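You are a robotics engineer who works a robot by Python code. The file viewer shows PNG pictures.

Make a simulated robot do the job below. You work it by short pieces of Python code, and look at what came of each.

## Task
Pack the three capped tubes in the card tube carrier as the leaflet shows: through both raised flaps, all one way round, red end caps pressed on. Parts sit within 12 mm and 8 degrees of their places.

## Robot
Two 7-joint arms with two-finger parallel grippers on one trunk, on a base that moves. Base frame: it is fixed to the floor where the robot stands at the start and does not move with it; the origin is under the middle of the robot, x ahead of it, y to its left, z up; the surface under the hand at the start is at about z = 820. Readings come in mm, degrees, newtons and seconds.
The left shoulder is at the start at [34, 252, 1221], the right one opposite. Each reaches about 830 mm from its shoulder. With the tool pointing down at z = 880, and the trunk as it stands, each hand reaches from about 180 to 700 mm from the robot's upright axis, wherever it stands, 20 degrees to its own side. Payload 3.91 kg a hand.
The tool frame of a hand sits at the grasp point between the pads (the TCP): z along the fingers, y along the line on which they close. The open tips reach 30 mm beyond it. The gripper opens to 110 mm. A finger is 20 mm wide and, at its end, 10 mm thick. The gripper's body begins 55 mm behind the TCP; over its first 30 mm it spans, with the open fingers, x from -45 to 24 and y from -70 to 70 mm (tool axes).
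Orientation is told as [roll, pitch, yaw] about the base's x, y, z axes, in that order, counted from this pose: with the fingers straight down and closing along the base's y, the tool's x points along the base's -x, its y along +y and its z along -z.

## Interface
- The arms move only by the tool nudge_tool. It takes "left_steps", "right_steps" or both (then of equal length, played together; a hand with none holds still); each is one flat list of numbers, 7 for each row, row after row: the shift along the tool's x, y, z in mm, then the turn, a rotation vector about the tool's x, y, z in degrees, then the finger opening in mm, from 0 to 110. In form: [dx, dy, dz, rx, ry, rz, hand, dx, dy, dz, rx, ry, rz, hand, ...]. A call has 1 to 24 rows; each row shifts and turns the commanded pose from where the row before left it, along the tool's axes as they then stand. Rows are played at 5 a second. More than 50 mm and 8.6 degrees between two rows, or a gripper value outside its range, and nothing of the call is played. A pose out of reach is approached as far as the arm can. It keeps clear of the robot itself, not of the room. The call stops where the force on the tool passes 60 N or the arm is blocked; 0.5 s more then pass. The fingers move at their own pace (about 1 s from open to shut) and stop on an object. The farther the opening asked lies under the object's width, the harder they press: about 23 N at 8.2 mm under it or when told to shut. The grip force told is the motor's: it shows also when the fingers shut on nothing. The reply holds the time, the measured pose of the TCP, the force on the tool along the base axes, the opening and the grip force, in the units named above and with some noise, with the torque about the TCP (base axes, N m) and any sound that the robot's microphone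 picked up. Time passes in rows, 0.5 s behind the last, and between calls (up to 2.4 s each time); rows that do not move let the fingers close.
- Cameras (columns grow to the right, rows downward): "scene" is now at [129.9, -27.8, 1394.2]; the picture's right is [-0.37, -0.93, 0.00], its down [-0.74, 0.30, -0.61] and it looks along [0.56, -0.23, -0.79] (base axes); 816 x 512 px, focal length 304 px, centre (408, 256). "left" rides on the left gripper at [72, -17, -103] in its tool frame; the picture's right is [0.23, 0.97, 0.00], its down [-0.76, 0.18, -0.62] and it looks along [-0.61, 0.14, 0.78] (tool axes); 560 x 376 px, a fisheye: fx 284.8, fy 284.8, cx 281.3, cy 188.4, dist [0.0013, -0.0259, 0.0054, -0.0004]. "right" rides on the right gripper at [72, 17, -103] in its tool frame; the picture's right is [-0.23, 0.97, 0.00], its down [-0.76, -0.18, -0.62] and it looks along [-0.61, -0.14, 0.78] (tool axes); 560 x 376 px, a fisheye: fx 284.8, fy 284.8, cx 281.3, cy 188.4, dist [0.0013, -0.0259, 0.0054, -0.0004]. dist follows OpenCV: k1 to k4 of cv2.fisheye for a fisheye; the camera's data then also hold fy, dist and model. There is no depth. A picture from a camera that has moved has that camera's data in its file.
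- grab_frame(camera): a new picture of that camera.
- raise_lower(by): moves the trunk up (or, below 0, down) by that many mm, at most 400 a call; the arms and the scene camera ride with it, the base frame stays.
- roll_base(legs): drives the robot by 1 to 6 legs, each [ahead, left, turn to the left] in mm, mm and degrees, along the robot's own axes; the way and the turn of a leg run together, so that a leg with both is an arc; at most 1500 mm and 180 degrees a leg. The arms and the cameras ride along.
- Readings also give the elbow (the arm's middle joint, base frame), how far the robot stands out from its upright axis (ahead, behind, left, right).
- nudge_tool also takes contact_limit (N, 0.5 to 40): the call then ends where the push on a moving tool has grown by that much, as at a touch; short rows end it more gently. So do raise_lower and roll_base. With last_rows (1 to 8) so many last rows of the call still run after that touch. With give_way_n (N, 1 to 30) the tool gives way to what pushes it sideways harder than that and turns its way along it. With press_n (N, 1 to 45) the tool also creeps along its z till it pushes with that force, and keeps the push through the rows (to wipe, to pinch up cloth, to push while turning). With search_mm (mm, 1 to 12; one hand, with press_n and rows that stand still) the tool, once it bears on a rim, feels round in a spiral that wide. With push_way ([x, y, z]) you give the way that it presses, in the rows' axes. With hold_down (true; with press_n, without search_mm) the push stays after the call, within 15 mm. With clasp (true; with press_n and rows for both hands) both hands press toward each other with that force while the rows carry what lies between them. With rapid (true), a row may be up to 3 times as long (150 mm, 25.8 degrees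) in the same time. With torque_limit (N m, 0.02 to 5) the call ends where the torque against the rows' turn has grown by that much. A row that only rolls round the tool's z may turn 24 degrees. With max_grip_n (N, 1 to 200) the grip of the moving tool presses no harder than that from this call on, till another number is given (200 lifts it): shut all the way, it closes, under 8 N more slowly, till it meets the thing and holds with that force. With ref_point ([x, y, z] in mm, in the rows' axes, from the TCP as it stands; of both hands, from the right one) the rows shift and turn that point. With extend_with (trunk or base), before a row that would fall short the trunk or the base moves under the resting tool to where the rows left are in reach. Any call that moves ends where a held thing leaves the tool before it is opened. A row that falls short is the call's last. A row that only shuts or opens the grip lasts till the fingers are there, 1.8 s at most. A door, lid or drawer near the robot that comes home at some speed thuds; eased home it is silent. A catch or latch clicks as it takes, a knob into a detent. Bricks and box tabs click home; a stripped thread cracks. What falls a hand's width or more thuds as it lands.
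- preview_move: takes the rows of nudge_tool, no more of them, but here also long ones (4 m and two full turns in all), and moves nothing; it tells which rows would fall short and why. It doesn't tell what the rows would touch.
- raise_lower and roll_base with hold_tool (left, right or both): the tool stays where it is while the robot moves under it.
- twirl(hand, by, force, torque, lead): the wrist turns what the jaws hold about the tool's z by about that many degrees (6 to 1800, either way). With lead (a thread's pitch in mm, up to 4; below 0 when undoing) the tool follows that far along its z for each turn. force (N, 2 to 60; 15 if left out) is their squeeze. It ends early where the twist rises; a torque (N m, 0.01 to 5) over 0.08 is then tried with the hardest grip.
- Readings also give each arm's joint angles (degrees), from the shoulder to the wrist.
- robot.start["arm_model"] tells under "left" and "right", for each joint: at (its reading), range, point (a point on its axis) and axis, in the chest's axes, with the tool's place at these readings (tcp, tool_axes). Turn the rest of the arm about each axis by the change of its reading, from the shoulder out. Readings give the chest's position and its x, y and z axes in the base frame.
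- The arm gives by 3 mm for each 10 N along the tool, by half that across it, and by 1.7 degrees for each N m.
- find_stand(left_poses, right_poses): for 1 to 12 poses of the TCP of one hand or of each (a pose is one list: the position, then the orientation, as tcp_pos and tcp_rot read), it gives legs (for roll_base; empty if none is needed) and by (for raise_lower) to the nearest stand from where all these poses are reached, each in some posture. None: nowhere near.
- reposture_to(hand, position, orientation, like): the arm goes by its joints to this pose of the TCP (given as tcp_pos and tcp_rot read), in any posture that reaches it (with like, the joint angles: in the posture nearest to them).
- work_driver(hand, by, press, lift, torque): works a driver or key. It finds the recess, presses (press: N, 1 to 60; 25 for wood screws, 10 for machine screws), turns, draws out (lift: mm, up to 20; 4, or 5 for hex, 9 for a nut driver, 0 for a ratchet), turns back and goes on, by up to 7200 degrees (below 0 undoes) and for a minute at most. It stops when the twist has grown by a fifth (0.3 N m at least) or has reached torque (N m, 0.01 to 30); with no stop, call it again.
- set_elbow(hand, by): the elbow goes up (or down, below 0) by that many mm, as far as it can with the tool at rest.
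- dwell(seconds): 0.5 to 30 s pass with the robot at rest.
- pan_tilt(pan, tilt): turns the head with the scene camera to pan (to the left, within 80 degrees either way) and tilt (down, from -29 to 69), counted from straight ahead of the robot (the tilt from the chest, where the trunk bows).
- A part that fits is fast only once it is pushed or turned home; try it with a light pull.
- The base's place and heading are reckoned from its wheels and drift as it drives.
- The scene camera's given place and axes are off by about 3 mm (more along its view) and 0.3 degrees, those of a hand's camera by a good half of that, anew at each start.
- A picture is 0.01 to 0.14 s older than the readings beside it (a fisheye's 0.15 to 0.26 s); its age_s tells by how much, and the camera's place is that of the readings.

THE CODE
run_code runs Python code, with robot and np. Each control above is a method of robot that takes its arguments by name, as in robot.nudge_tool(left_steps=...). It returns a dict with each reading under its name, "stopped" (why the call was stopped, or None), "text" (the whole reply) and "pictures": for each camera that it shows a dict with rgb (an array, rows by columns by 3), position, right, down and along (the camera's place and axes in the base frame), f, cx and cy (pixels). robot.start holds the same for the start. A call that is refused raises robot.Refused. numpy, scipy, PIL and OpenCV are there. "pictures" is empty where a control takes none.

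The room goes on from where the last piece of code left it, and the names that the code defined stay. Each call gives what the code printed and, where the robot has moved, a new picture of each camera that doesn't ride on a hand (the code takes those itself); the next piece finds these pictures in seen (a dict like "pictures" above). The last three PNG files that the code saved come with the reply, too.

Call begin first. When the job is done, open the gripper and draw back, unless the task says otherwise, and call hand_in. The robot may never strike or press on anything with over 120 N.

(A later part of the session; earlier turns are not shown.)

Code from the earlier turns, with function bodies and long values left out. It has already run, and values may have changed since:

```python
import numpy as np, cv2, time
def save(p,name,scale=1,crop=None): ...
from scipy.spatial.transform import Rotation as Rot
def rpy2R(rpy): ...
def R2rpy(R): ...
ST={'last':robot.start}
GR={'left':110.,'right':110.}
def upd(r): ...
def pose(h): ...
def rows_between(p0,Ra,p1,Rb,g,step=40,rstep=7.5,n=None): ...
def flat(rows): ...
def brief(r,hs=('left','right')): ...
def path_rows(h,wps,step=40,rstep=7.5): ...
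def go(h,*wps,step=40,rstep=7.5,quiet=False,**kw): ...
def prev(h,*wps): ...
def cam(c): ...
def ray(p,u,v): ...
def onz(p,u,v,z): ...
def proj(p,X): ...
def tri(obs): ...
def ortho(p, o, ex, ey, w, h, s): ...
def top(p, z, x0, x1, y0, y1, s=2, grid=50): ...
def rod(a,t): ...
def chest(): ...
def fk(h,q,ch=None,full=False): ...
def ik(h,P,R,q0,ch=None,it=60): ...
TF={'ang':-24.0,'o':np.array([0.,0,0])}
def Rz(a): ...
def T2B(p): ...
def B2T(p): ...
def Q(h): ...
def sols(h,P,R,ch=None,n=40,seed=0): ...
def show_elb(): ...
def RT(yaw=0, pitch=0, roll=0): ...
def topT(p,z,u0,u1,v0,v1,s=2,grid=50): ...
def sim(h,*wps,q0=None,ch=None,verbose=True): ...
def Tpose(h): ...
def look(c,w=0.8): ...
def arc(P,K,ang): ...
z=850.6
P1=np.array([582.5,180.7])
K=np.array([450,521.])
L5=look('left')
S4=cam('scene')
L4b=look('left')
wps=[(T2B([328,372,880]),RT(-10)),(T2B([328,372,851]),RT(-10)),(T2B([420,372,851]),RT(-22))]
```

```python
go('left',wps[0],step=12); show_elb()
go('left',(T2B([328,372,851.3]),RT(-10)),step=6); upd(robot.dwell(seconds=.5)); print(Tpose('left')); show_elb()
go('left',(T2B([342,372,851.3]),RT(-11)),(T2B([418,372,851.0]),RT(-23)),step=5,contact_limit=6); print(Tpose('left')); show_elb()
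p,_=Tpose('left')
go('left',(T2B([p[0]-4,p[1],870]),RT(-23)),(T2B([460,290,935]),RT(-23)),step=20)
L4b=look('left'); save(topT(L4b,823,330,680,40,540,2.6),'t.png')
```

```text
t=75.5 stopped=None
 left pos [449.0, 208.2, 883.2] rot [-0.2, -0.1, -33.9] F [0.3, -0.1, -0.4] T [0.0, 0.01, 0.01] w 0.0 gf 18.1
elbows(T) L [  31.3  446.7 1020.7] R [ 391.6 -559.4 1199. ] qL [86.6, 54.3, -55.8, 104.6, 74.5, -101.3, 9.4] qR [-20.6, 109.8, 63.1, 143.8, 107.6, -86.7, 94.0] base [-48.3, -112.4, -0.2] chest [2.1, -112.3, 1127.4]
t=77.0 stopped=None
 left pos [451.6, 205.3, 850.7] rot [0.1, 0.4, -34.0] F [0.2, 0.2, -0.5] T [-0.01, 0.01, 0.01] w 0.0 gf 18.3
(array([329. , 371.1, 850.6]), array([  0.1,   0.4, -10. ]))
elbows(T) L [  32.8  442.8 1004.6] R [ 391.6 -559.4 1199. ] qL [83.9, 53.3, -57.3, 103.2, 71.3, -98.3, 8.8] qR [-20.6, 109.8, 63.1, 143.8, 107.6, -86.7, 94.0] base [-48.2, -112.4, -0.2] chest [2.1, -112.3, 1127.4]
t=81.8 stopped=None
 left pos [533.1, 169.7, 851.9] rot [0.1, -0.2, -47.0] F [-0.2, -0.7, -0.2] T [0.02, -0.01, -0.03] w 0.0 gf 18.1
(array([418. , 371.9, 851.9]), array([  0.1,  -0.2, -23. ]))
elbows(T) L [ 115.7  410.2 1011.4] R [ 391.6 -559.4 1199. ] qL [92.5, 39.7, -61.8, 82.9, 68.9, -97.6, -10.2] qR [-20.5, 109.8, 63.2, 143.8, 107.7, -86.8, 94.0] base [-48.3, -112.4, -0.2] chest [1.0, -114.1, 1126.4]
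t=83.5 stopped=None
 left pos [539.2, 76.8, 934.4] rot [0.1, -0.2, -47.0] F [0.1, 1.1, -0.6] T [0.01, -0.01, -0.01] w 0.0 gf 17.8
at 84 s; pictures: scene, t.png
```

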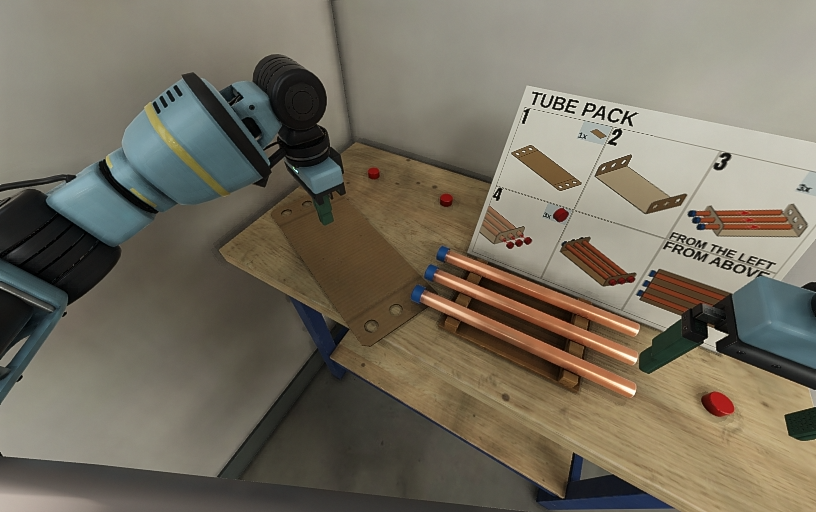

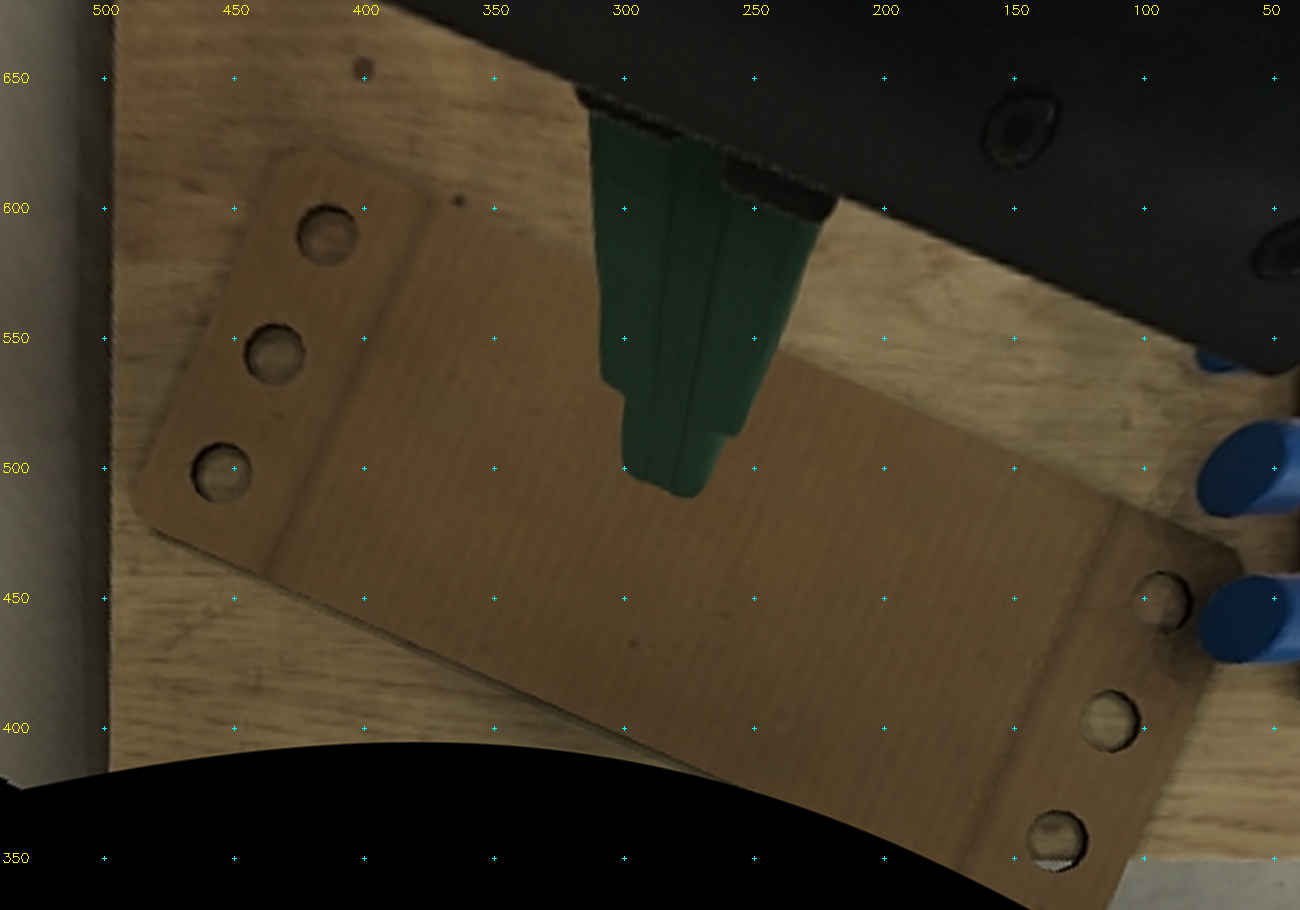

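```python
def card_axes(az): 
    a=np.array([np.cos(np.radians(az)),np.sin(np.radians(az))]); return a,np.array([a[1],-a[0]])
c=np.array([473.5,273.6]);az=66.3;a,n=card_axes(az)
P0=c-95*a+102*n;P1=c-95*a+90*n;K=c+250*a
go('left',(T2B([*P0,890]),RT(az-90)),step=25);go('left',(T2B([*P0,862]),RT(az-90)),step=8); upd(robot.dwell(seconds=.5))
go('left',(T2B([*P0,851]),RT(az-90)),step=2,contact_limit=3); upd(robot.dwell(seconds=.5));print(Tpose('left'))
z=850.6
wps=[(T2B([*P1,z]),RT(az-90))]+[(T2B([*arc(P1,K,-t),z]),RT(az-90-t)) for t in (4,8,11,14)]
r=go('left',*wps,step=5); print(Tpose('left')); show_elb()
p,_=Tpose('left')
go('left',(T2B([p[0]+4,p[1]-3,870]),None),(T2B([410,270,935]),RT(-38)),step=20);show_elb()
L4b=look('left'); save(topT(L4b,823,250,650,40,540,2.6),'t.png')
```

```text
t=86.1 stopped=None
 left pos [541.8, -80.5, 888.7] rot [-0.3, 0.3, -47.4] F [0.0, 0.0, -1.6] T [0.03, -0.05, 0.02] w 0.0 gf 17.4
t=87.3 stopped=None
 left pos [540.8, -81.5, 862.4] rot [0.0, -0.1, -48.0] F [0.8, -0.1, -0.5] T [0.01, 0.0, 0.01] w 0.0 gf 18.7
t=89.5 stopped=None
 left pos [544.0, -83.0, 851.5] rot [0.0, -0.1, -48.0] F [-0.5, 0.4, 0.0] T [0.04, -0.02, 0.01] w 0.0 gf 18.2
(array([530.6, 145.5, 851.5]), array([  0. ,  -0.1, -24. ]))
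t=94.5 stopped=None
 left pos [466.9, -19.1, 849.1] rot [0.4, 0.2, -61.4] F [-0.3, -0.6, -0.2] T [0.0, 0.02, 0.02] w 0.0 gf 18.0
(array([434.3, 172.5, 849.1]), array([  0.4,   0.2, -37.4]))
elbows(T) L [ 185.6  353.8 1004.4] R [ 391.9 -559.7 1197.4] qL [95.8, 23.9, -73.3, 94.0, 69.4, -98.3, 4.2] qR [-20.9, 109.8, 62.9, 143.8, 107.3, -86.5, 94.0] base [-48.3, -112.4, -0.2] chest [1.3, -112.0, 1129.3]
t=96.8 stopped=None
 left pos [484.1, 79.9, 935.7] rot [0.0, 0.2, -62.0] F [0.4, 0.4, -0.3] T [-0.02, 0.0, 0.0] w 0.0 gf 17.9
elbows(T) L [ 143.4  406.1 1064.2] R [ 390.  -556.4 1196. ] qL [105.3, 36.9, -70.5, 96.9, 80.8, -102.8, -4.8] qR [-20.6, 109.8, 63.1, 143.7, 107.6, -86.7, 94.0] base [-48.3, -112.4, -0.2] chest [1.0, -113.7, 1127.1]
at 98 s; pictures: scene, t.png
```

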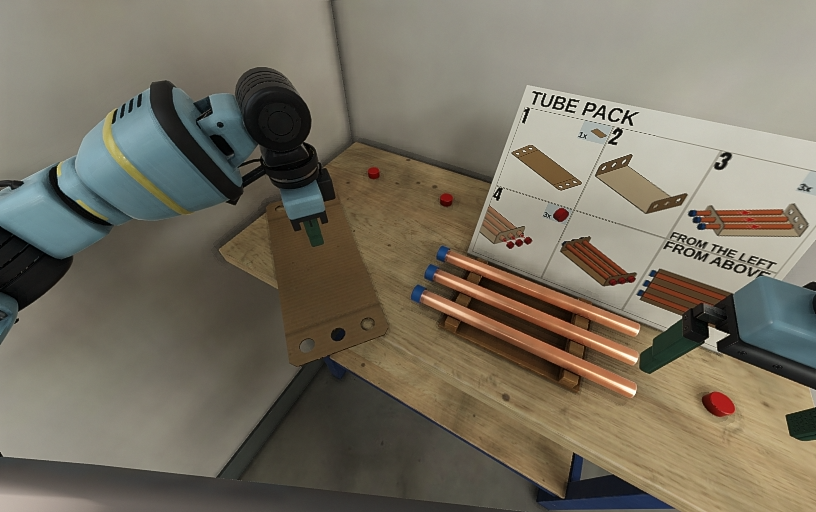

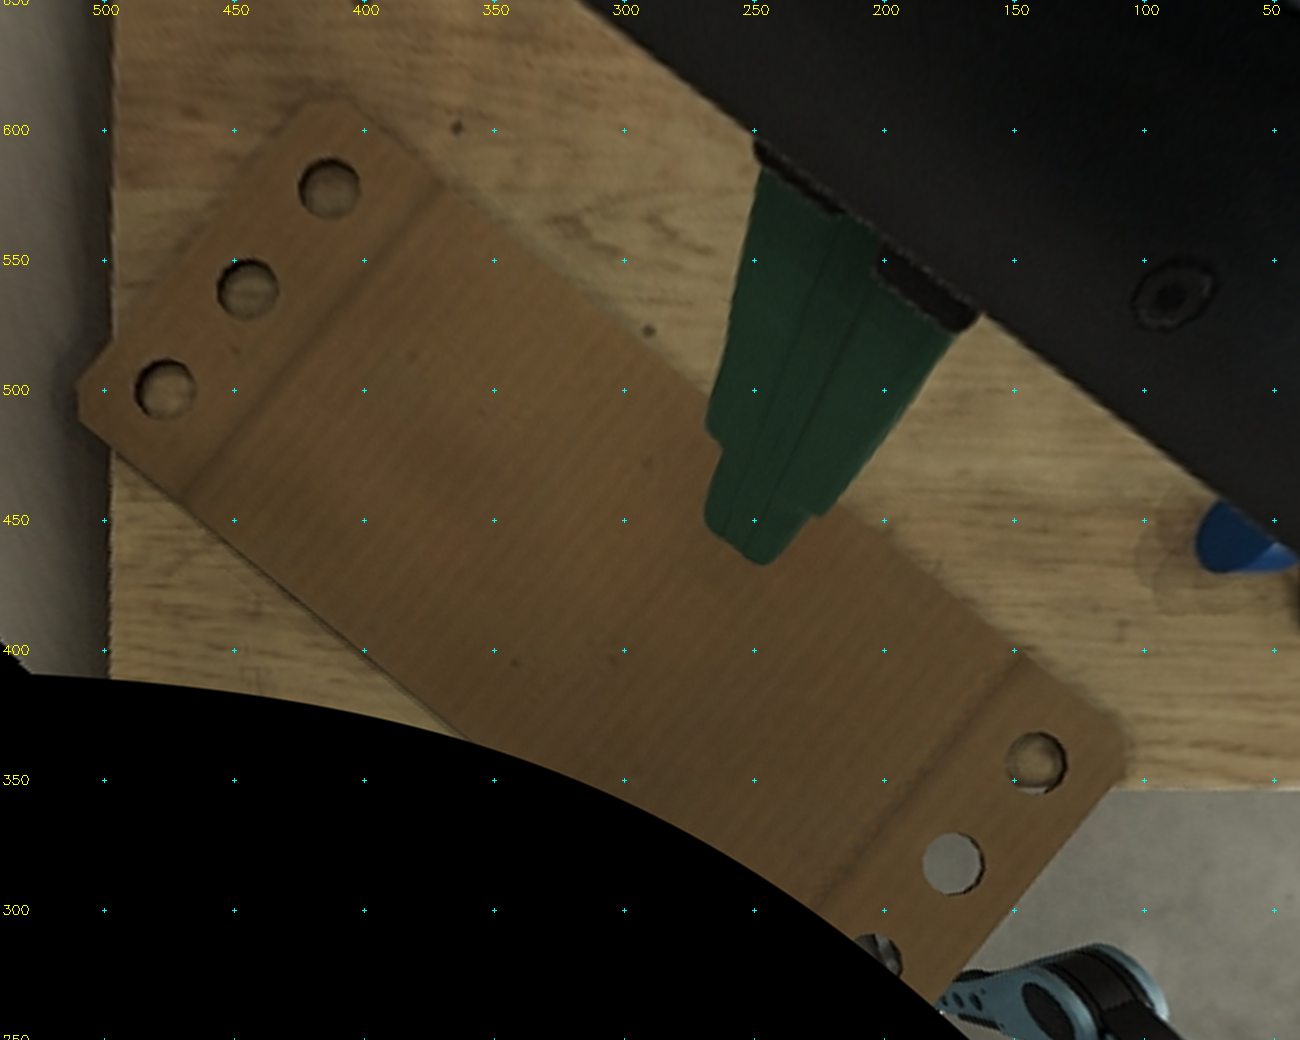

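```python
save(L4b,'l.png',2)
np.set_printoptions(precision=2)
for i in range(8):
    r=upd(robot.dwell(seconds=.5)); print(r['left_tcp_pos'],r['left_tcp_rot'],r['right_tcp_pos'],r['right_tcp_rot'],r['chest position'],r['left_wrist_force'],r['left_ft_torque'])
```

```text
[484.2, 79.6, 935.9] [0.0, 0.3, -62.0] [264.9, -389.9, 1001.3] [0.1, 0.2, -24.0] [1.0, -113.8, 1127.1] [0.4, 0.5, -1.0] [0.0, 0.02, 0.0]
[484.2, 79.6, 935.8] [0.0, 0.3, -62.0] [264.9, -389.9, 1001.3] [0.1, 0.2, -24.0] [1.0, -113.8, 1127.1] [-0.7, -0.1, -0.4] [-0.02, 0.0, 0.0]
[484.2, 79.6, 935.8] [0.0, 0.3, -62.0] [264.9, -389.9, 1001.3] [0.1, 0.2, -24.0] [1.0, -113.8, 1127.1] [-0.3, -0.2, -0.4] [0.01, 0.02, -0.01]
[484.2, 79.6, 935.9] [0.0, 0.3, -62.0] [264.9, -389.9, 1001.3] [0.1, 0.2, -24.0] [1.0, -113.8, 1127.1] [0.5, 0.6, -0.3] [-0.01, -0.01, 0.01]
[484.2, 79.6, 935.9] [0.0, 0.3, -62.0] [264.9, -389.9, 1001.3] [0.1, 0.2, -24.0] [1.0, -113.8, 1127.1] [-0.1, 0.0, 0.3] [-0.02, -0.02, -0.02]
[484.2, 79.6, 935.9] [0.0, 0.3, -62.0] [264.9, -389.9, 1001.3] [0.1, 0.2, -24.0] [1.0, -113.8, 1127.1] [0.2, -0.5, 0.0] [-0.01, -0.01, 0.0]
[484.2, 79.6, 935.9] [0.0, 0.3, -62.0] [264.9, -389.9, 1001.3] [0.1, 0.2, -24.0] [1.0, -113.8, 1127.1] [0.5, 0.2, -0.1] [-0.02, 0.02, 0.01]
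[484.2, 79.6, 935.8] [0.0, 0.3, -62.0] [264.9, -389.9, 1001.3] [0.1, 0.2, -24.0] [1.0, -113.8, 1127.1] [0.1, 0.4, -0.4] [0.0, -0.04, 0.03]
at 102 s; pictures: scene, l.png
```

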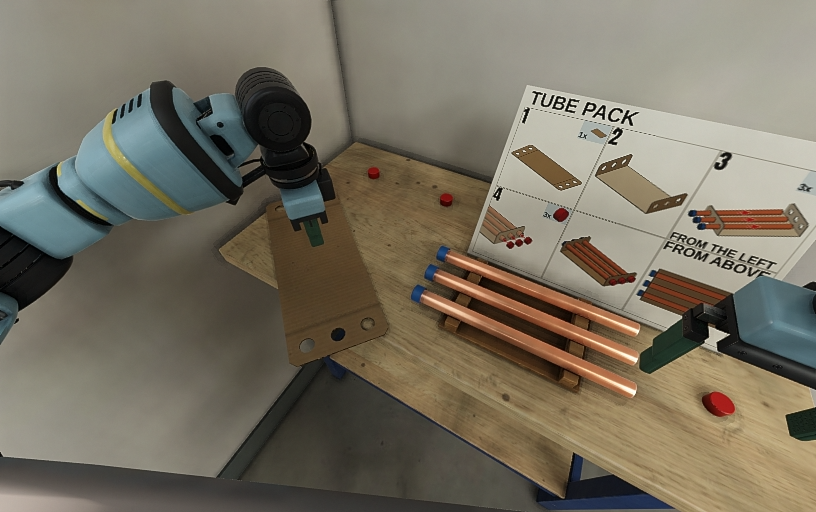

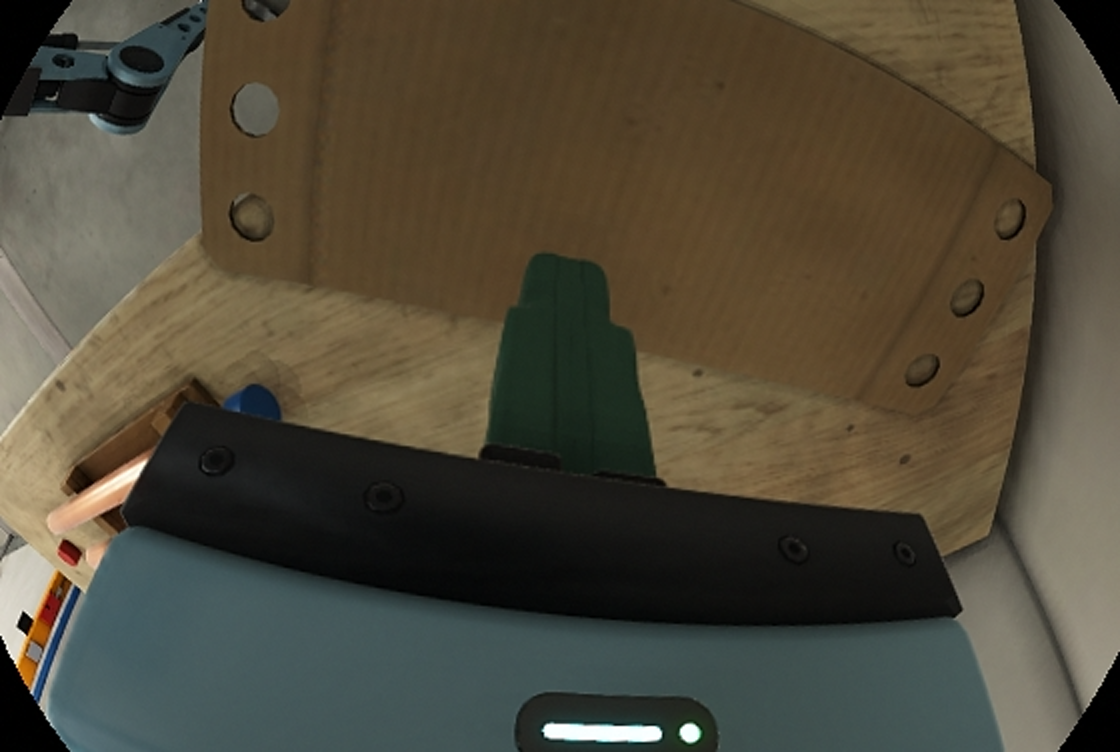

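```python
np.set_printoptions(precision=1)
CMD={}
def sync(h=None):
    for k in (('left','right') if h is None else (h,)): CMD[k]=pose(k)
sync()
def path_rows(h,wps,step=40,rstep=7.5,ret=False):
    p,R=CMD[h]; rows=[]; g=GR[h]
    for w in wps:
        p1=p if w[0] is None else np.array(w[0],float)
        R1=R if len(w)<2 or w[1] is None else (np.array(w[1]) if np.ndim(w[1])==2 else rpy2R(w[1]))
        if len(w)>2 and w[2] is not None: g=w[2]
        rows+=rows_between(p,R,p1,R1,g,step,rstep); p,R=p1,R1
    return (rows,g,p,R) if ret else (rows,g)
def briefT(r,hs):
    s='t=%.1f stopped=%s'%(r['t'],r['stopped'])
    for h in hs:
        p,e=Tpose(h)
        s+='\n %s T pos %s rot %s F(T) %s Tq %s w %.1f gf %.1f elbow %s'%(h,p,e,np.array(r[h+'_wrist_force'])@Rz(TF['ang']),r[h+'_ft_torque'],r[h+'_grip_width'],r[h+'_grip_force'],B2T(r[h+'_elbow']))
    known=('t:','left_','right_','left joints','right joints','trunk travel','robot x','stands out','chest ','head pan','stops so far','stopped in')
    for l in r['text'].split('\n'):
        if l and not l.startswith(known): s+='\n  >> '+l
    print(s)
def go(h,*wps,step=40,rstep=7.5,quiet=False,**kw):
    rows,g,p,R=path_rows(h,wps,step,rstep,True); bad=False
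    for i in range(0,len(rows),24):
        r=upd(robot.nudge_tool(**{h+'_steps':flat(rows[i:i+24])},**kw))
        if 'out of reach' in r['text'] or 'short by' in r['text']: bad=True
        if r['stopped'] or bad: bad=True; break
    GR[h]=g
    if not quiet or bad: briefT(r,(h,))
    if bad or 'press_n' in kw or 'give_way_n' in kw:
        if 'press_n' not in kw: upd(robot.dwell(seconds=.6))
        sync(h)
    else: CMD[h]=(p,R)
    return r
def fix(h,n=2,tol=0.4):
    # close the loop on the measured pose (free air only)
    p,R=CMD[h]
    for i in range(n+1):
        upd(robot.dwell(seconds=.6)); pm,Rm=pose(h)
        e=np.linalg.norm(p-pm); ea=np.degrees(np.linalg.norm(Rot.from_matrix(Rm.T@R).as_rotvec()))
        if (e<tol and ea<0.15) or i==n: break
        upd(robot.nudge_tool(**{h+'_steps':flat(rows_between(pm,Rm,p,R,GR[h],20,5))}))
    return e,ea
def Rdir(az,tilt,camup=False):
    # fingers point to azimuth az (table frame), tilt degrees below horizontal; camera below unless camup
    R=RT(az,-(90-tilt))
    return R@Rot.from_euler('z',180,degrees=True).as_matrix() if camup else R
def foldpose(c,az,th,Rt,rho=42,off=-25,camup=False):
    a,n=card_axes(az); cr=c-143*a+off*n
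    E=T2B([*(cr-rho*np.cos(np.radians(th))*a),822+rho*np.sin(np.radians(th))])
    up=Rt[:,0] if Rt[2,0]>0 else -Rt[:,0]
    return E-30*Rt[:,2]-10*up
c=np.array([428.5,309]);az=50.8
Rt=Rdir(60,40)
wps=[(T2B([330,-100,960]),Rdir(30,70)),(T2B([260,80,900]),Rt),(foldpose(c,az,-25,Rt)+T2B([-20,-35,0]),Rt),(foldpose(c,az,-25,Rt),Rt),(foldpose(c,az,45,Rt),Rt),(foldpose(c,az,120,Rt),Rt)]
sim('right',*wps); prev('right',*wps)
```

```text
FAIL [-35.2 145.   72.4 142.   86.2 -76.5 107.8] elbow [ 474.2 -372.4 1238. ] wrist [ 325.7 -116.3 1150.7] elbow vmax -372
FAIL [-64.  145.   71.7 142.   23.3 -58.   86.6] elbow [ 497.4 -362.2 1096.2] wrist [ 313.8 -122.5 1032.1] elbow vmax -361
FAIL [-64.  145.   61.2 139.8  11.2 -52.6  93.4] elbow [ 496.8 -364.4 1091.2] wrist [ 318.2 -135.   987.6] elbow vmax -363
FAIL [-64.  145.   63.7 135.9  14.1 -48.8  90.8] elbow [ 497.  -363.8 1092.4] wrist [ 337.  -120.6  989.8] elbow vmax -364
FAIL [-64.  145.   70.  137.   20.4 -51.4  86.6] elbow [ 497.3 -362.4 1095.4] wrist [ 335.4 -111.4 1018. ] elbow vmax -362
FAIL [-64.  145.   72.7 131.9  23.9 -47.1  82.6] elbow [ 497.5 -362.  1096.7] wrist [ 360.5  -95.4 1023.2] elbow vmax -362
right hand would fall short: row 1, 2, 3, 4, 5, 6, 7, 8 (row 1: joint 4 at its end (1 is at the shoulder); short by 81.0 mm and 17.0 degrees; another posture of the arm reaches the last pose; with extend_with the robot looks for a place from which the rows are in reach)
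at 102 s; pictures: scene
```

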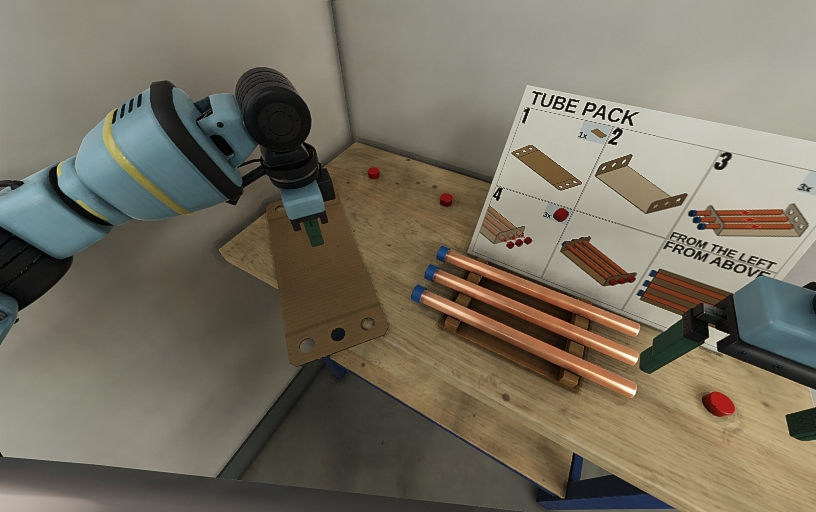

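```python
P=foldpose(c,az,-25,Rt)
ss=sols('right',P,Rt,n=60)
for q in sorted(ss,key=lambda q:q[0])[::2]:
    pts=B2T(fk('right',q)[2]); print(q,pts[3],pts[5])
print()
ss=sols('right',T2B([380,-120,1000]),RT(30),n=60)
for q in sorted(ss,key=lambda q:q[0])[::2]:
    pts=B2T(fk('right',q)[2]); print(q,pts[3],pts[5])
print(Q('right'),B2T(fk('right',Q('right'))[2]))
```

```text
[ 16.6 -21.  -48.1 113.  -24.8 -68.1  -1.4] [  70.2 -215.8  817.2] [207.2  33.  938.2]
[ 16.6 -21.  -48.1 113.  -24.8 -68.1  -1.4] [  70.3 -215.8  817.2] [207.2  33.  938.1]
[ 16.6 -21.  -48.1 113.  -24.8 -68.1  -1.4] [  70.3 -215.8  817.2] [207.2  33.  938.1]
[ 28.4 -12.  -55.5 113.  -20.5 -74.1  13.8] [ 143.7 -234.3  797.2] [207.2  32.9 938.1]
[  32.1   -9.6  -58.   113.   161.1   75.7 -161.7] [ 166.9 -237.8  795.4] [207.3  32.9 938.1]
[ 47.2  -2.1 -69.  113.  -11.9 -80.5  36.1] [ 256.7 -242.2  807.3] [207.2  33.  938.1]
[ 86.6   1.9 -99.9 113.    7.8 -82.1  79.1] [ 414.8 -195.4  937.4] [207.2  32.9 938. ]
[ 100.9   -2.  -110.9  113.    14.6  -79.    95. ] [ 435.6 -162.6 1007.8] [207.2  32.9 938. ]
[ 108.4   -5.3 -116.5  113.  -162.    76.5  -76.5] [ 436.1 -143.  1047.4] [207.3  33.  938.2]
[ 108.4   -5.3 -116.5  113.  -162.    76.5  -76.5] [ 436.1 -143.  1047.4] [207.3  33.  938.2]
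[ 110.    -6.1 -117.7  113.  -161.3   75.9  -74.6] [ 435.3 -138.7 1056. ] [207.4  32.9 938.2]
[ 110.3   -6.3 -117.9  113.  -161.2   75.8  -74.2] [ 434.9 -137.6 1057.8] [207.3  33.  938.2]
[ 112.5   -7.5 -119.5  113.  -160.3   74.9  -71.6] [ 433.  -131.5 1069.7] [207.3  33.  938.2]
[ 114.4   -8.6 -120.9  113.    20.5  -74.1  110.7] [ 430.6 -126.1 1079.8] [207.2  32.9 938. ]

[ -63.1  138.5  107.1  134.   100.5 -102.3   87.5] [ 492.1 -398.8 1119.4] [ 380. -120. 1190.]
[-14.8 144.8  55.3 134.  116.5 -63.6  74.8] [ 425.8 -398.6 1314.8] [ 380. -120. 1190.]
[ -14.4  145.    54.9  134.   -63.3   63.2 -105.5] [ 424.7 -398.1 1316.5] [ 380.2 -120.1 1190.1]
[-14.3 145.   54.9 134.  116.7 -63.2  74.6] [ 424.6 -398.1 1316.5] [ 380.  -120.1 1190.1]
[ 104.9   37.4  -60.   134.    97.4 -113.    89.3] [ 491.8 -379.9 1066.6] [ 380. -120. 1190.]
[ 106.5   38.1  -61.8  134.    97.8 -111.4   89.1] [ 492.3 -383.2 1074.3] [ 380.  -120.  1190.1]
[ 107.8   38.6  -63.2  134.    98.2 -110.2   88.9] [ 492.6 -385.5 1080. ] [ 380. -120. 1190.]
[ 111.    39.8  -66.6  134.    99.  -107.3   88.4] [ 492.9 -390.8 1094.2] [ 380. -120. 1190.]
[ 144.2   42.4 -102.   134.   107.7  -81.3   82.3] [ 469.3 -413.  1227.6] [ 380. -120. 1190.]
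[ 144.9   42.3 -102.7  134.   -72.1   80.7  -97.9] [ 468.3 -413.1 1230.3] [ 380.2 -120.  1190. ]
[ 157.1   39.  -115.8  134.   -67.6   70.9 -101.6] [ 446.5 -407.9 1279.7] [ 380.2 -120.1 1190. ]
[ 164.8   35.4 -124.2  134.   116.2  -64.    75. ] [ 427.1 -399.2 1312.8] [ 380. -120. 1190.]
[ 166.2   34.6 -125.8  134.   -62.9   62.6 -105.8] [ 422.9 -397.1 1319.1] [ 380.2 -120.  1190. ]
[-20.6 109.8  63.1 143.7 107.6 -86.7  94. ] [[ 137.4 -262.6 1117.6]
 [ 165.9 -326.6 1117.6]
 [ 227.4 -402.  1139.8]
 [ 392.9 -558.3 1197.9]
 [ 414.8 -457.9 1201.5]
 [ 400.8 -249.8 1190. ]
 [ 400.8 -249.7 1135. ]]
at 102 s; pictures: none, as the robot has not moved
```

```python
def jpath(h,qa,qb,n=8):
    for s in np.linspace(0,1,n+1):
        q=np.array(qa)+(np.array(qb)-qa)*s; P,R,pts=fk(h,q); print('%.2f'%s,'tcp',B2T(P),'z',R[:,2]@Rz(TF['ang']),'elbow',B2T(pts[3]),'wrist',B2T(pts[5]))
Pm=T2B([380,-400,1020]);Rm=RT(0)
qa=sim('right',(Pm,Rm)); prev('right',(Pm,Rm))
qb,ok=ik('right',Pm,Rm,[qa[0]+170,180-qa[1],qa[2]-170,*qa[3:]]); print(qb,ok)
jpath('right',qa,qb)
```

```text
FAIL [ -30.9   74.9   88.1  142.   109.9 -113.    65.5] elbow [ 255.1 -647.1 1087.3] wrist [ 399.9 -406.8 1215.9] elbow vmax -582
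right hand would fall short: row 1, 2 (row 1: joint 4 at its end (1 is at the shoulder); short by 68.0 mm and 0.0 degrees; the last pose is in reach with the trunk moved by -50.0 mm; with extend_with the robot looks for a place from which the rows are in reach)
[ 135.1  105.4  -80.   142.   110.4 -109.5   64.1] False
0.00 tcp [ 394.5 -404.3 1026. ] z [-0.  0. -1.] elbow [ 255.1 -647.1 1087.3] wrist [ 399.9 -406.8 1215.9]
0.12 tcp [ 401.2 -376.9 1023.8] z [-0.  0. -1.] elbow [ 287.7 -635.5 1080.6] wrist [ 407.4 -384.  1213.6]
0.25 tcp [ 405.9 -358.2 1027.8] z [-0.  0. -1.] elbow [ 313.4 -625.1 1090.4] wrist [ 410.1 -361.1 1217.8]
0.38 tcp [ 409.1 -351.1 1034.6] z [ 0. -0. -1.] elbow [ 326.6 -619.4 1110.4] wrist [ 409.  -344.7 1224.5]
0.50 tcp [ 411.  -355.6 1041.7] z [ 0.  -0.1 -1. ] elbow [ 325.4 -619.8 1132.3] wrist [ 406.4 -338.8 1230.9]
0.62 tcp [ 410.5 -369.  1046.8] z [ 0.  -0.1 -1. ] elbow [ 311.  -626.  1147.8] wrist [ 404.  -345.  1235.2]
0.75 tcp [ 406.9 -386.3 1047. ] z [ 0.  -0.1 -1. ] elbow [ 288.3 -635.8 1150.2] wrist [ 401.9 -361.8 1235.4]
0.88 tcp [ 400.8 -400.6 1040.1] z [ 0.  -0.1 -1. ] elbow [ 264.  -645.4 1135.9] wrist [ 400.2 -384.7 1229.5]
1.00 tcp [ 394.2 -404.9 1026. ] z [-0.  0. -1.] elbow [ 246.3 -650.7 1105.5] wrist [ 399.8 -406.8 1215.9]
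at 102 s; pictures: scene
```

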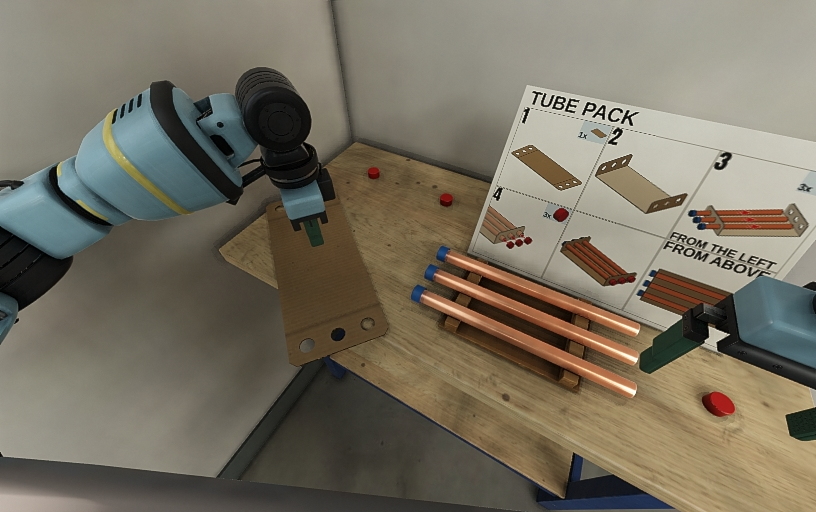

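```python
Pm=T2B([420,-170,1000]);Rm=RT(10)
qb,ok=ik('right',Pm,Rm,[135,50,-92,134,104,-90,85]); print(qb,ok)
jpath('right',Q('right'),qb)
wps=[(T2B([360,0,980]),Rdir(45,65)),(T2B([280,110,880]),Rt),(foldpose(c,az,-25,Rt)+T2B([-20,-35,0]),Rt),(foldpose(c,az,-25,Rt),Rt),(foldpose(c,az,45,Rt),Rt),(foldpose(c,az,120,Rt),Rt)]
sim('right',*wps,q0=qb)
```

```text
[135.3  55.1 -93.5 133.8 104.1 -90.8  92.6] True
0.00 tcp [ 400.5 -249.4  999.9] z [-0.  0. -1.] elbow [ 392.9 -558.3 1197.9] wrist [ 400.8 -249.8 1190. ]
0.12 tcp [ 417.2 -283.  1003.4] z [ 0.  0. -1.] elbow [ 356.  -591.8 1189.4] wrist [ 415.8 -289.  1193.4]
0.25 tcp [ 424.1 -299.3  999.2] z [-0.   0.1 -1. ] elbow [ 332.3 -613.2 1159.7] wrist [ 426.6 -320.7 1188. ]
0.38 tcp [ 426.  -293.7  990.7] z [-0.1  0.2 -1. ] elbow [ 328.6 -618.4 1120.6] wrist [ 435.8 -334.3 1176.1]
0.50 tcp [ 425.1 -268.7  984.2] z [-0.1  0.3 -1. ] elbow [ 345.8 -606.4 1086.5] wrist [ 444.5 -324.7 1164.8]
0.62 tcp [ 421.1 -233.   983.4] z [-0.1  0.3 -0.9] elbow [ 378.2 -580.1 1070.1] wrist [ 449.4 -293.9 1161.2]
0.75 tcp [ 414.9 -198.2  987.2] z [-0.2  0.3 -0.9] elbow [ 415.9 -545.  1079.9] wrist [ 446.5 -250.5 1167.1]
0.88 tcp [ 411.9 -174.8  992.5] z [-0.1  0.2 -1. ] elbow [ 446.4 -508.1 1117.6] wrist [ 434.7 -205.7 1178.6]
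1.00 tcp [ 420. -170. 1000.] z [ 0. -0. -1.] elbow [ 458.5 -476.  1178.3] wrist [ 420. -170. 1190.]
ok [132.9  23.8 -95.4 134.3  74.6 -81.3  92.1] elbow [ 490.  -298.9 1194.1] wrist [ 303.2  -56.8 1152.2] elbow vmax -299
ok [ 118.9   -0.6 -113.8  128.3   24.7  -81.9  107.8] elbow [ 457.1 -162.9 1108.5] wrist [ 207.2  -16.1 1002.1] elbow vmax -163
ok [ 111.1   -6.3 -120.8  120.3   17.1  -81.5  110.8] elbow [ 435.8 -138.  1060.6] wrist [187.2  -2.1 938. ] elbow vmax -138
ok [ 111.9   -7.2 -119.1  113.    19.5  -75.2  107.7] elbow [ 433.5 -133.1 1066.4] wrist [207.2  32.9 938. ] elbow vmax -133
ok [ 117.2   -6.1 -113.6  115.7   26.   -75.7  104.9] elbow [ 439.7 -136.  1098.8] wrist [212.5  39.4 985.5] elbow vmax -134
ok [ 118.4   -6.6 -112.1  106.5   29.3  -67.9   99.7] elbow [ 438.  -133.  1106.2] wrist [244.5  78.7 992.1] elbow vmax -133
at 102 s; pictures: none, as the robot has not moved
```

```python
r=upd(robot.reposture_to(hand='right',position=[float(x) for x in Pm],orientation=[float(x) for x in R2rpy(Rm)],like=[float(x) for x in qb])); briefT(r,('right',)); print(Q('right'))
upd(robot.dwell(seconds=1)); sync()
a,n=card_axes(az); H=c-25*a
go('left',(T2B([*H,866]),RT(az-90),60),step=15)
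prev('right',*wps)
go('right',(wps[0][0],wps[0][1],0),wps[1],step=25,rstep=6); print(Q('right'))
R4=look('right'); save(R4,'r.png',2)
```

```text
t=108.1 stopped=None
 right T pos [ 419.9 -170.  1001.5] rot [-0.1  0.1 10. ] F(T) [-0.1 -0.8  0. ] Tq [0.02, 0.02, 0.02] w 110.0 gf 0.1 elbow [ 458.6 -474.3 1172.8]
[133.2  55.1 -90.6 133.8 104.1 -92.6  92.9]
t=110.6 stopped=None
 left T pos [410.7 291.1 864.9] rot [  0.2   0.1 -39.2] F(T) [-0.3 -0.9 -1. ] Tq [0.04, -0.01, 0.03] w 59.8 gf 0.1 elbow [ 128.4  412.1 1035.4]
every row is in reach
t=114.1 stopped=None
 right T pos [277.8 110.1 878.8] rot [  0.  -50.1  60. ] F(T) [-0.1  0.4  0.1] Tq [0.0, -0.01, -0.04] w 0.1 gf 17.1 elbow [ 459.6 -168.6 1095.4]
[ 116.     0.3 -112.5  128.3   23.5  -83.4  105.3]
at 115 s; pictures: scene, r.png
```

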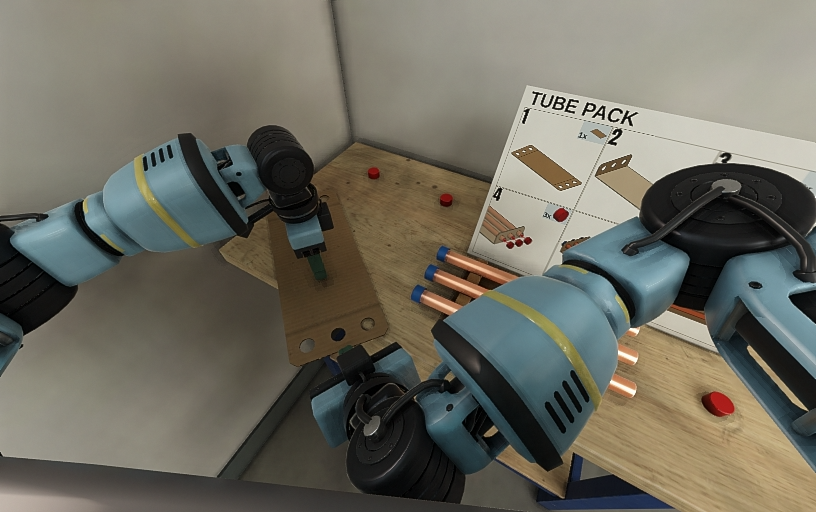

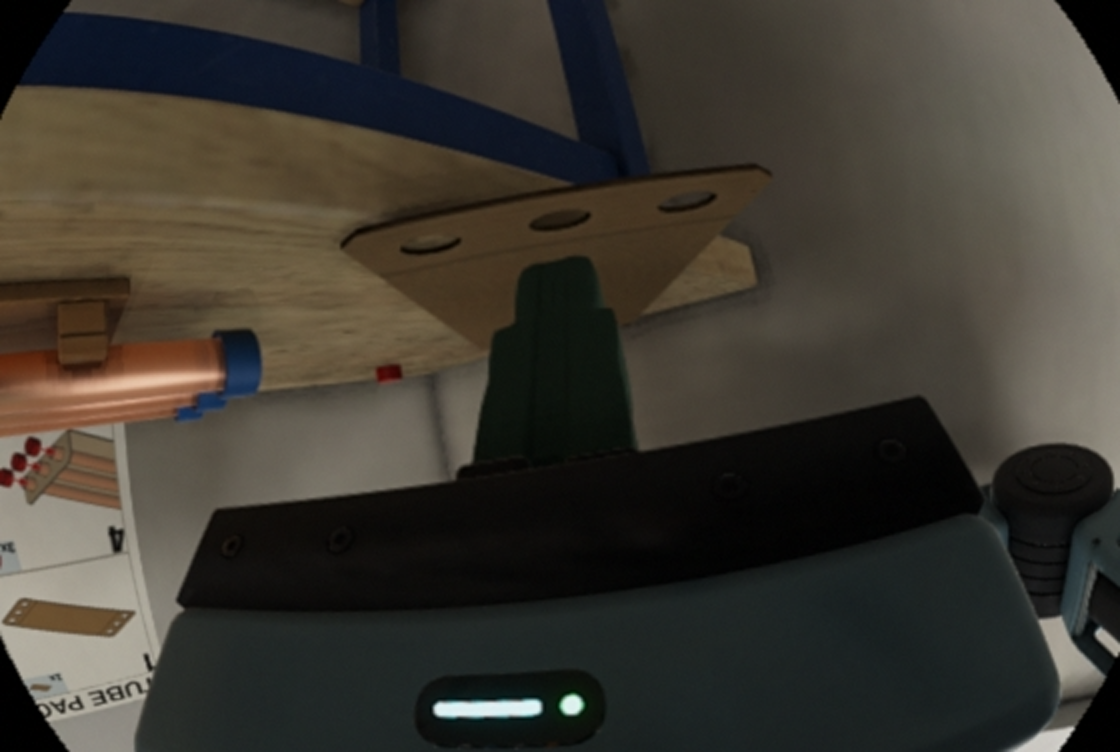

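```python
go('left',(T2B([*H,850]),RT(az-90)),step=1.5,contact_limit=3)
r=upd(robot.nudge_tool(left_steps=[0,0,0,0,0,0,60]*6,press_n=14,hold_down=True)); briefT(r,('left',))
go('right',wps[2],step=12); fix('right'); briefT(ST['last'],('left','right'))
go('right',wps[3],step=6,contact_limit=6)
for th in (-10,5,20,35,50):
    r=go('right',(foldpose(c,az,th,Rt),Rt),step=4,contact_limit=8)
    if r['stopped']: break
briefT(r,('left',))
L5=look('left'); save(L5,'l.png',2); save(cam('right'),'r.png',2)
```

```text
t=117.5 stopped=stopped in row 11 (left hand): the force on the tool changed by as much as was asked; the commanded pose now lies on the row's line, as far along as the tool got
 left T pos [412.6 292.1 853. ] rot [  0.2   0.1 -39.2] F(T) [-0.1  0.2  0.4] Tq [0.0, 0.02, -0.04] w 59.3 gf 0.0 elbow [ 127.5  409.8 1029.3]
t=119.5 stopped=None
 left T pos [412.6 292.2 852.7] rot [  0.1   0.  -39.2] F(T) [-2.5  1.1 14. ] Tq [-0.01, 0.19, -0.02] w 59.4 gf 0.6 elbow [ 128.1  408.2 1031.1]
t=121.8 stopped=None
 right T pos [258.5 124.6 815.4] rot [  0.1 -50.   59.8] F(T) [-0.7  0.6 -0.3] Tq [0.0, 0.02, 0.03] w 0.1 gf 17.5 elbow [ 438.1 -144.5 1048.7]
t=124.6 stopped=None
 left T pos [412.6 292.2 852.7] rot [  0.1   0.  -39.2] F(T) [-1.7  0.2 13.9] Tq [-0.01, 0.22, -0.01] w 59.4 gf 0.0 elbow [ 126.   410.8 1032.2]
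 right T pos [259.7 121.9 815.1] rot [  0.1 -50.   59.9] F(T) [-1.  -0.2  0.3] Tq [0.01, 0.01, 0.01] w 0.1 gf 17.3 elbow [ 436.6 -144.6 1046.2]
t=126.6 stopped=None
 right T pos [280.6 156.2 815.4] rot [ -0.  -50.   59.9] F(T) [ 0.5 -0.3 -0.6] Tq [0.01, 0.02, -0.01] w 0.1 gf 17.5 elbow [ 437.  -138.4 1056.1]
t=127.6 stopped=None
 right T pos [278.4 155.  825.5] rot [  0.1 -49.9  59.9] F(T) [-0.5 -0.  -1.3] Tq [0.0, 0.03, 0.01] w 0.1 gf 17.0 elbow [ 438.2 -141.7 1059.3]
t=128.5 stopped=None
 right T pos [277.7 153.6 835.4] rot [  0.1 -49.9  59.9] F(T) [-0.5  0.2 -1.5] Tq [-0.02, 0.01, 0.0] w 0.1 gf 17.0 elbow [ 439.  -145.2 1064.5]
t=129.6 stopped=None
 right T pos [278.7 155.6 847.4] rot [  0.1 -49.9  59.9] F(T) [-0.7 -0.5 -1.3] Tq [-0.04, 0.0, -0.01] w 0.1 gf 17.0 elbow [ 440.7 -144.8 1071.6]
t=130.6 stopped=None
 right T pos [283.1 160.8 855.5] rot [  0.1 -49.9  59.9] F(T) [-1.  -1.7 -2. ] Tq [0.01, 0.06, 0.0] w 0.1 gf 17.5 elbow [ 442.6 -140.7 1078.8]
t=131.5 stopped=None
 right T pos [287.8 165.7 865.7] rot [  0.2 -49.8  59.9] F(T) [-1.9 -2.6 -2.5] Tq [-0.09, 0.14, -0.02] w 0.1 gf 17.0 elbow [ 445.9 -143.  1084.7]
t=131.5 stopped=None
 left T pos [413.1 292.2 852.7] rot [  0.1   0.  -39.1] F(T) [-0.   2.  13.8] Tq [-0.03, 0.19, -0.03] w 59.4 gf 0.2 elbow [ 129.6  407.7 1031.7]
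at 132 s; pictures: scene, l.png, r.png
```

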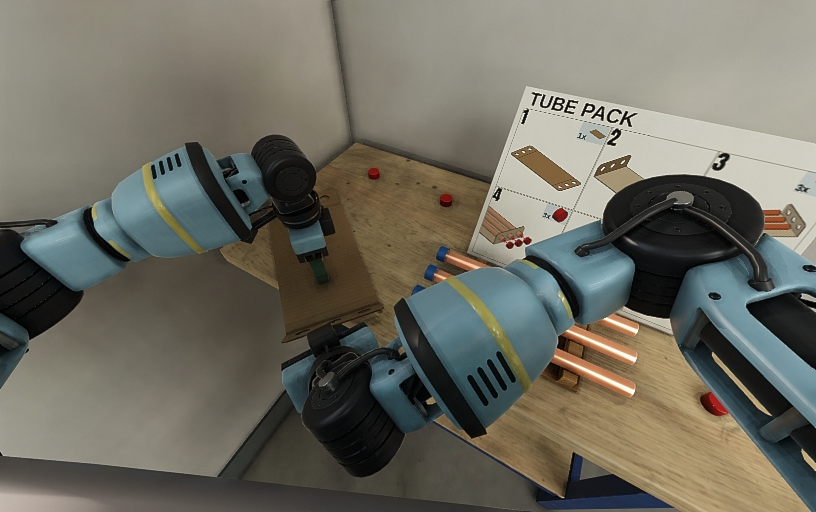

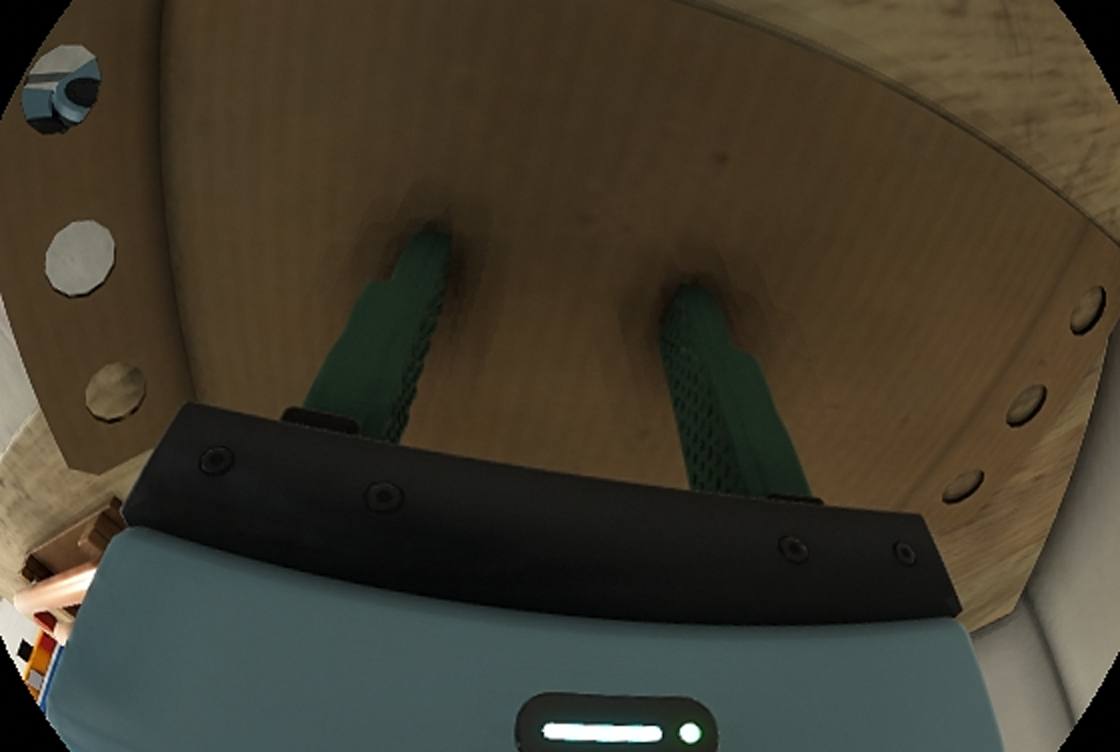

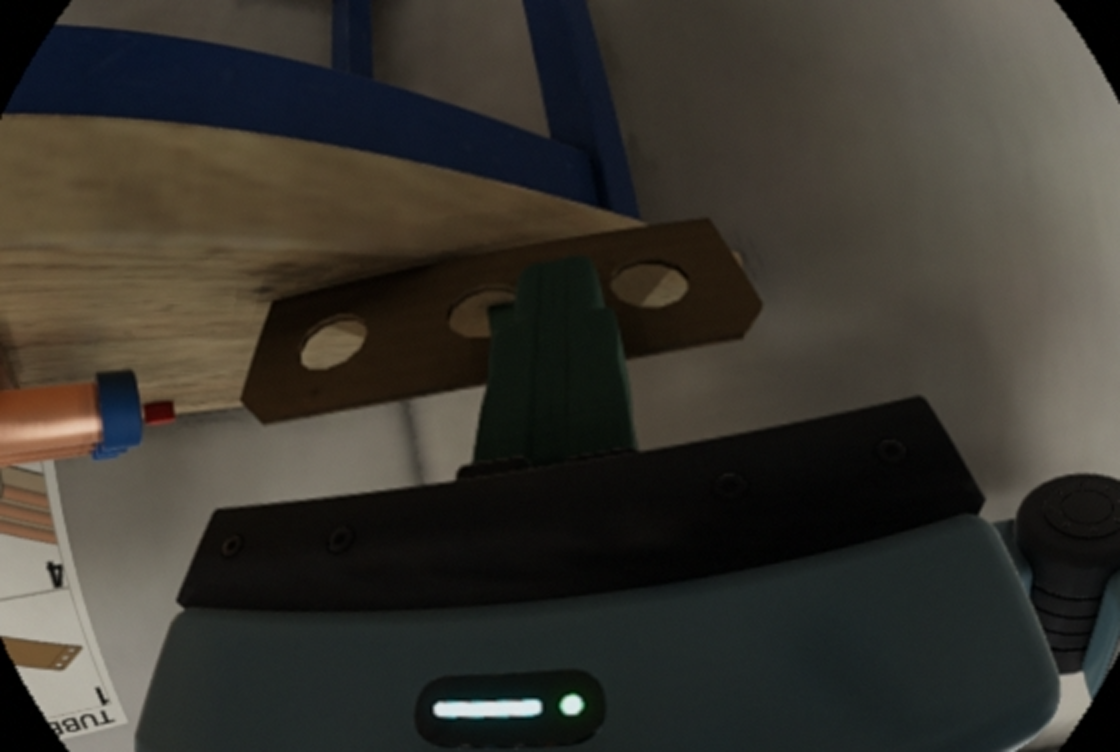

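```python
for th in (65,80,90,100):
    r=go('right',(foldpose(c,az,th,Rt),Rt),step=4,contact_limit=8)
    if r['stopped']: break
briefT(r,('left',))
La=look('left'); save(La,'l0.png',2)
for th in (85,70,55,40):
    r=go('right',(foldpose(c,az,th,Rt),Rt),step=4)
L5=look('left'); save(L5,'l.png',2); R5=cam('right');save(R5,'r.png',2)
```

```text
t=133.4 stopped=None
 right T pos [291.5 172.8 870.1] rot [  0.1 -49.8  59.9] F(T) [-1.7 -2.3 -1.8] Tq [-0.02, 0.08, 0.0] w 0.1 gf 17.4 elbow [ 444.9 -141.5 1088.7]
t=134.5 stopped=None
 right T pos [299.6 181.3 874.1] rot [  0.2 -49.8  59.9] F(T) [-2.2 -0.9 -2.2] Tq [0.01, 0.1, 0.02] w 0.1 gf 17.1 elbow [ 444.4 -141.3 1098.8]
t=135.3 stopped=None
 right T pos [304.6 186.1 875.1] rot [  0.3 -49.9  59.9] F(T) [-1.8 -2.1 -0.3] Tq [-0.03, 0.03, 0.02] w 0.1 gf 17.0 elbow [ 442.8 -143.1 1097.4]
t=136.0 stopped=None
 right T pos [310.2 191.8 874.9] rot [  0.2 -49.9  59.9] F(T) [-3.1 -2.1 -0.3] Tq [-0.03, 0.03, -0.01] w 0.1 gf 16.9 elbow [ 444.3 -140.  1094.7]
t=136.0 stopped=None
 left T pos [413.1 289.9 853.1] rot [  0.2  -0.1 -39.2] F(T) [-0.8  3.2 14.5] Tq [-0.06, 0.22, 0.0] w 59.4 gf 0.5 elbow [ 125.8  409.6 1029.6]
t=137.9 stopped=None
 right T pos [301.8 183.5 874.8] rot [  0. -50.  60.] F(T) [-1.5 -0.8  0.5] Tq [-0.01, -0.01, 0.02] w 0.1 gf 17.4 elbow [ 443.1 -141.1 1090.5]
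t=138.8 stopped=None
 right T pos [295.4 176.2 872.1] rot [  0. -50.  60.] F(T) [-0.5  0.3  0.4] Tq [0.0, -0.01, 0.03] w 0.1 gf 16.9 elbow [ 443.  -140.  1088.9]
t=139.7 stopped=None
 right T pos [290.2 167.2 867.3] rot [  0.1 -50.   60. ] F(T) [-0.6  0.8 -0.3] Tq [-0.02, -0.01, 0.01] w 0.1 gf 17.2 elbow [ 442.3 -140.8 1091.6]
t=140.6 stopped=None
 right T pos [283.7 160.4 860. ] rot [  0.1 -50.   60. ] F(T) [-0.3 -0.3  0. ] Tq [0.0, -0.02, -0.01] w 0.1 gf 17.1 elbow [ 442.7 -144.8 1083.7]
at 141 s; pictures: scene, l0.png, l.png, r.png
```

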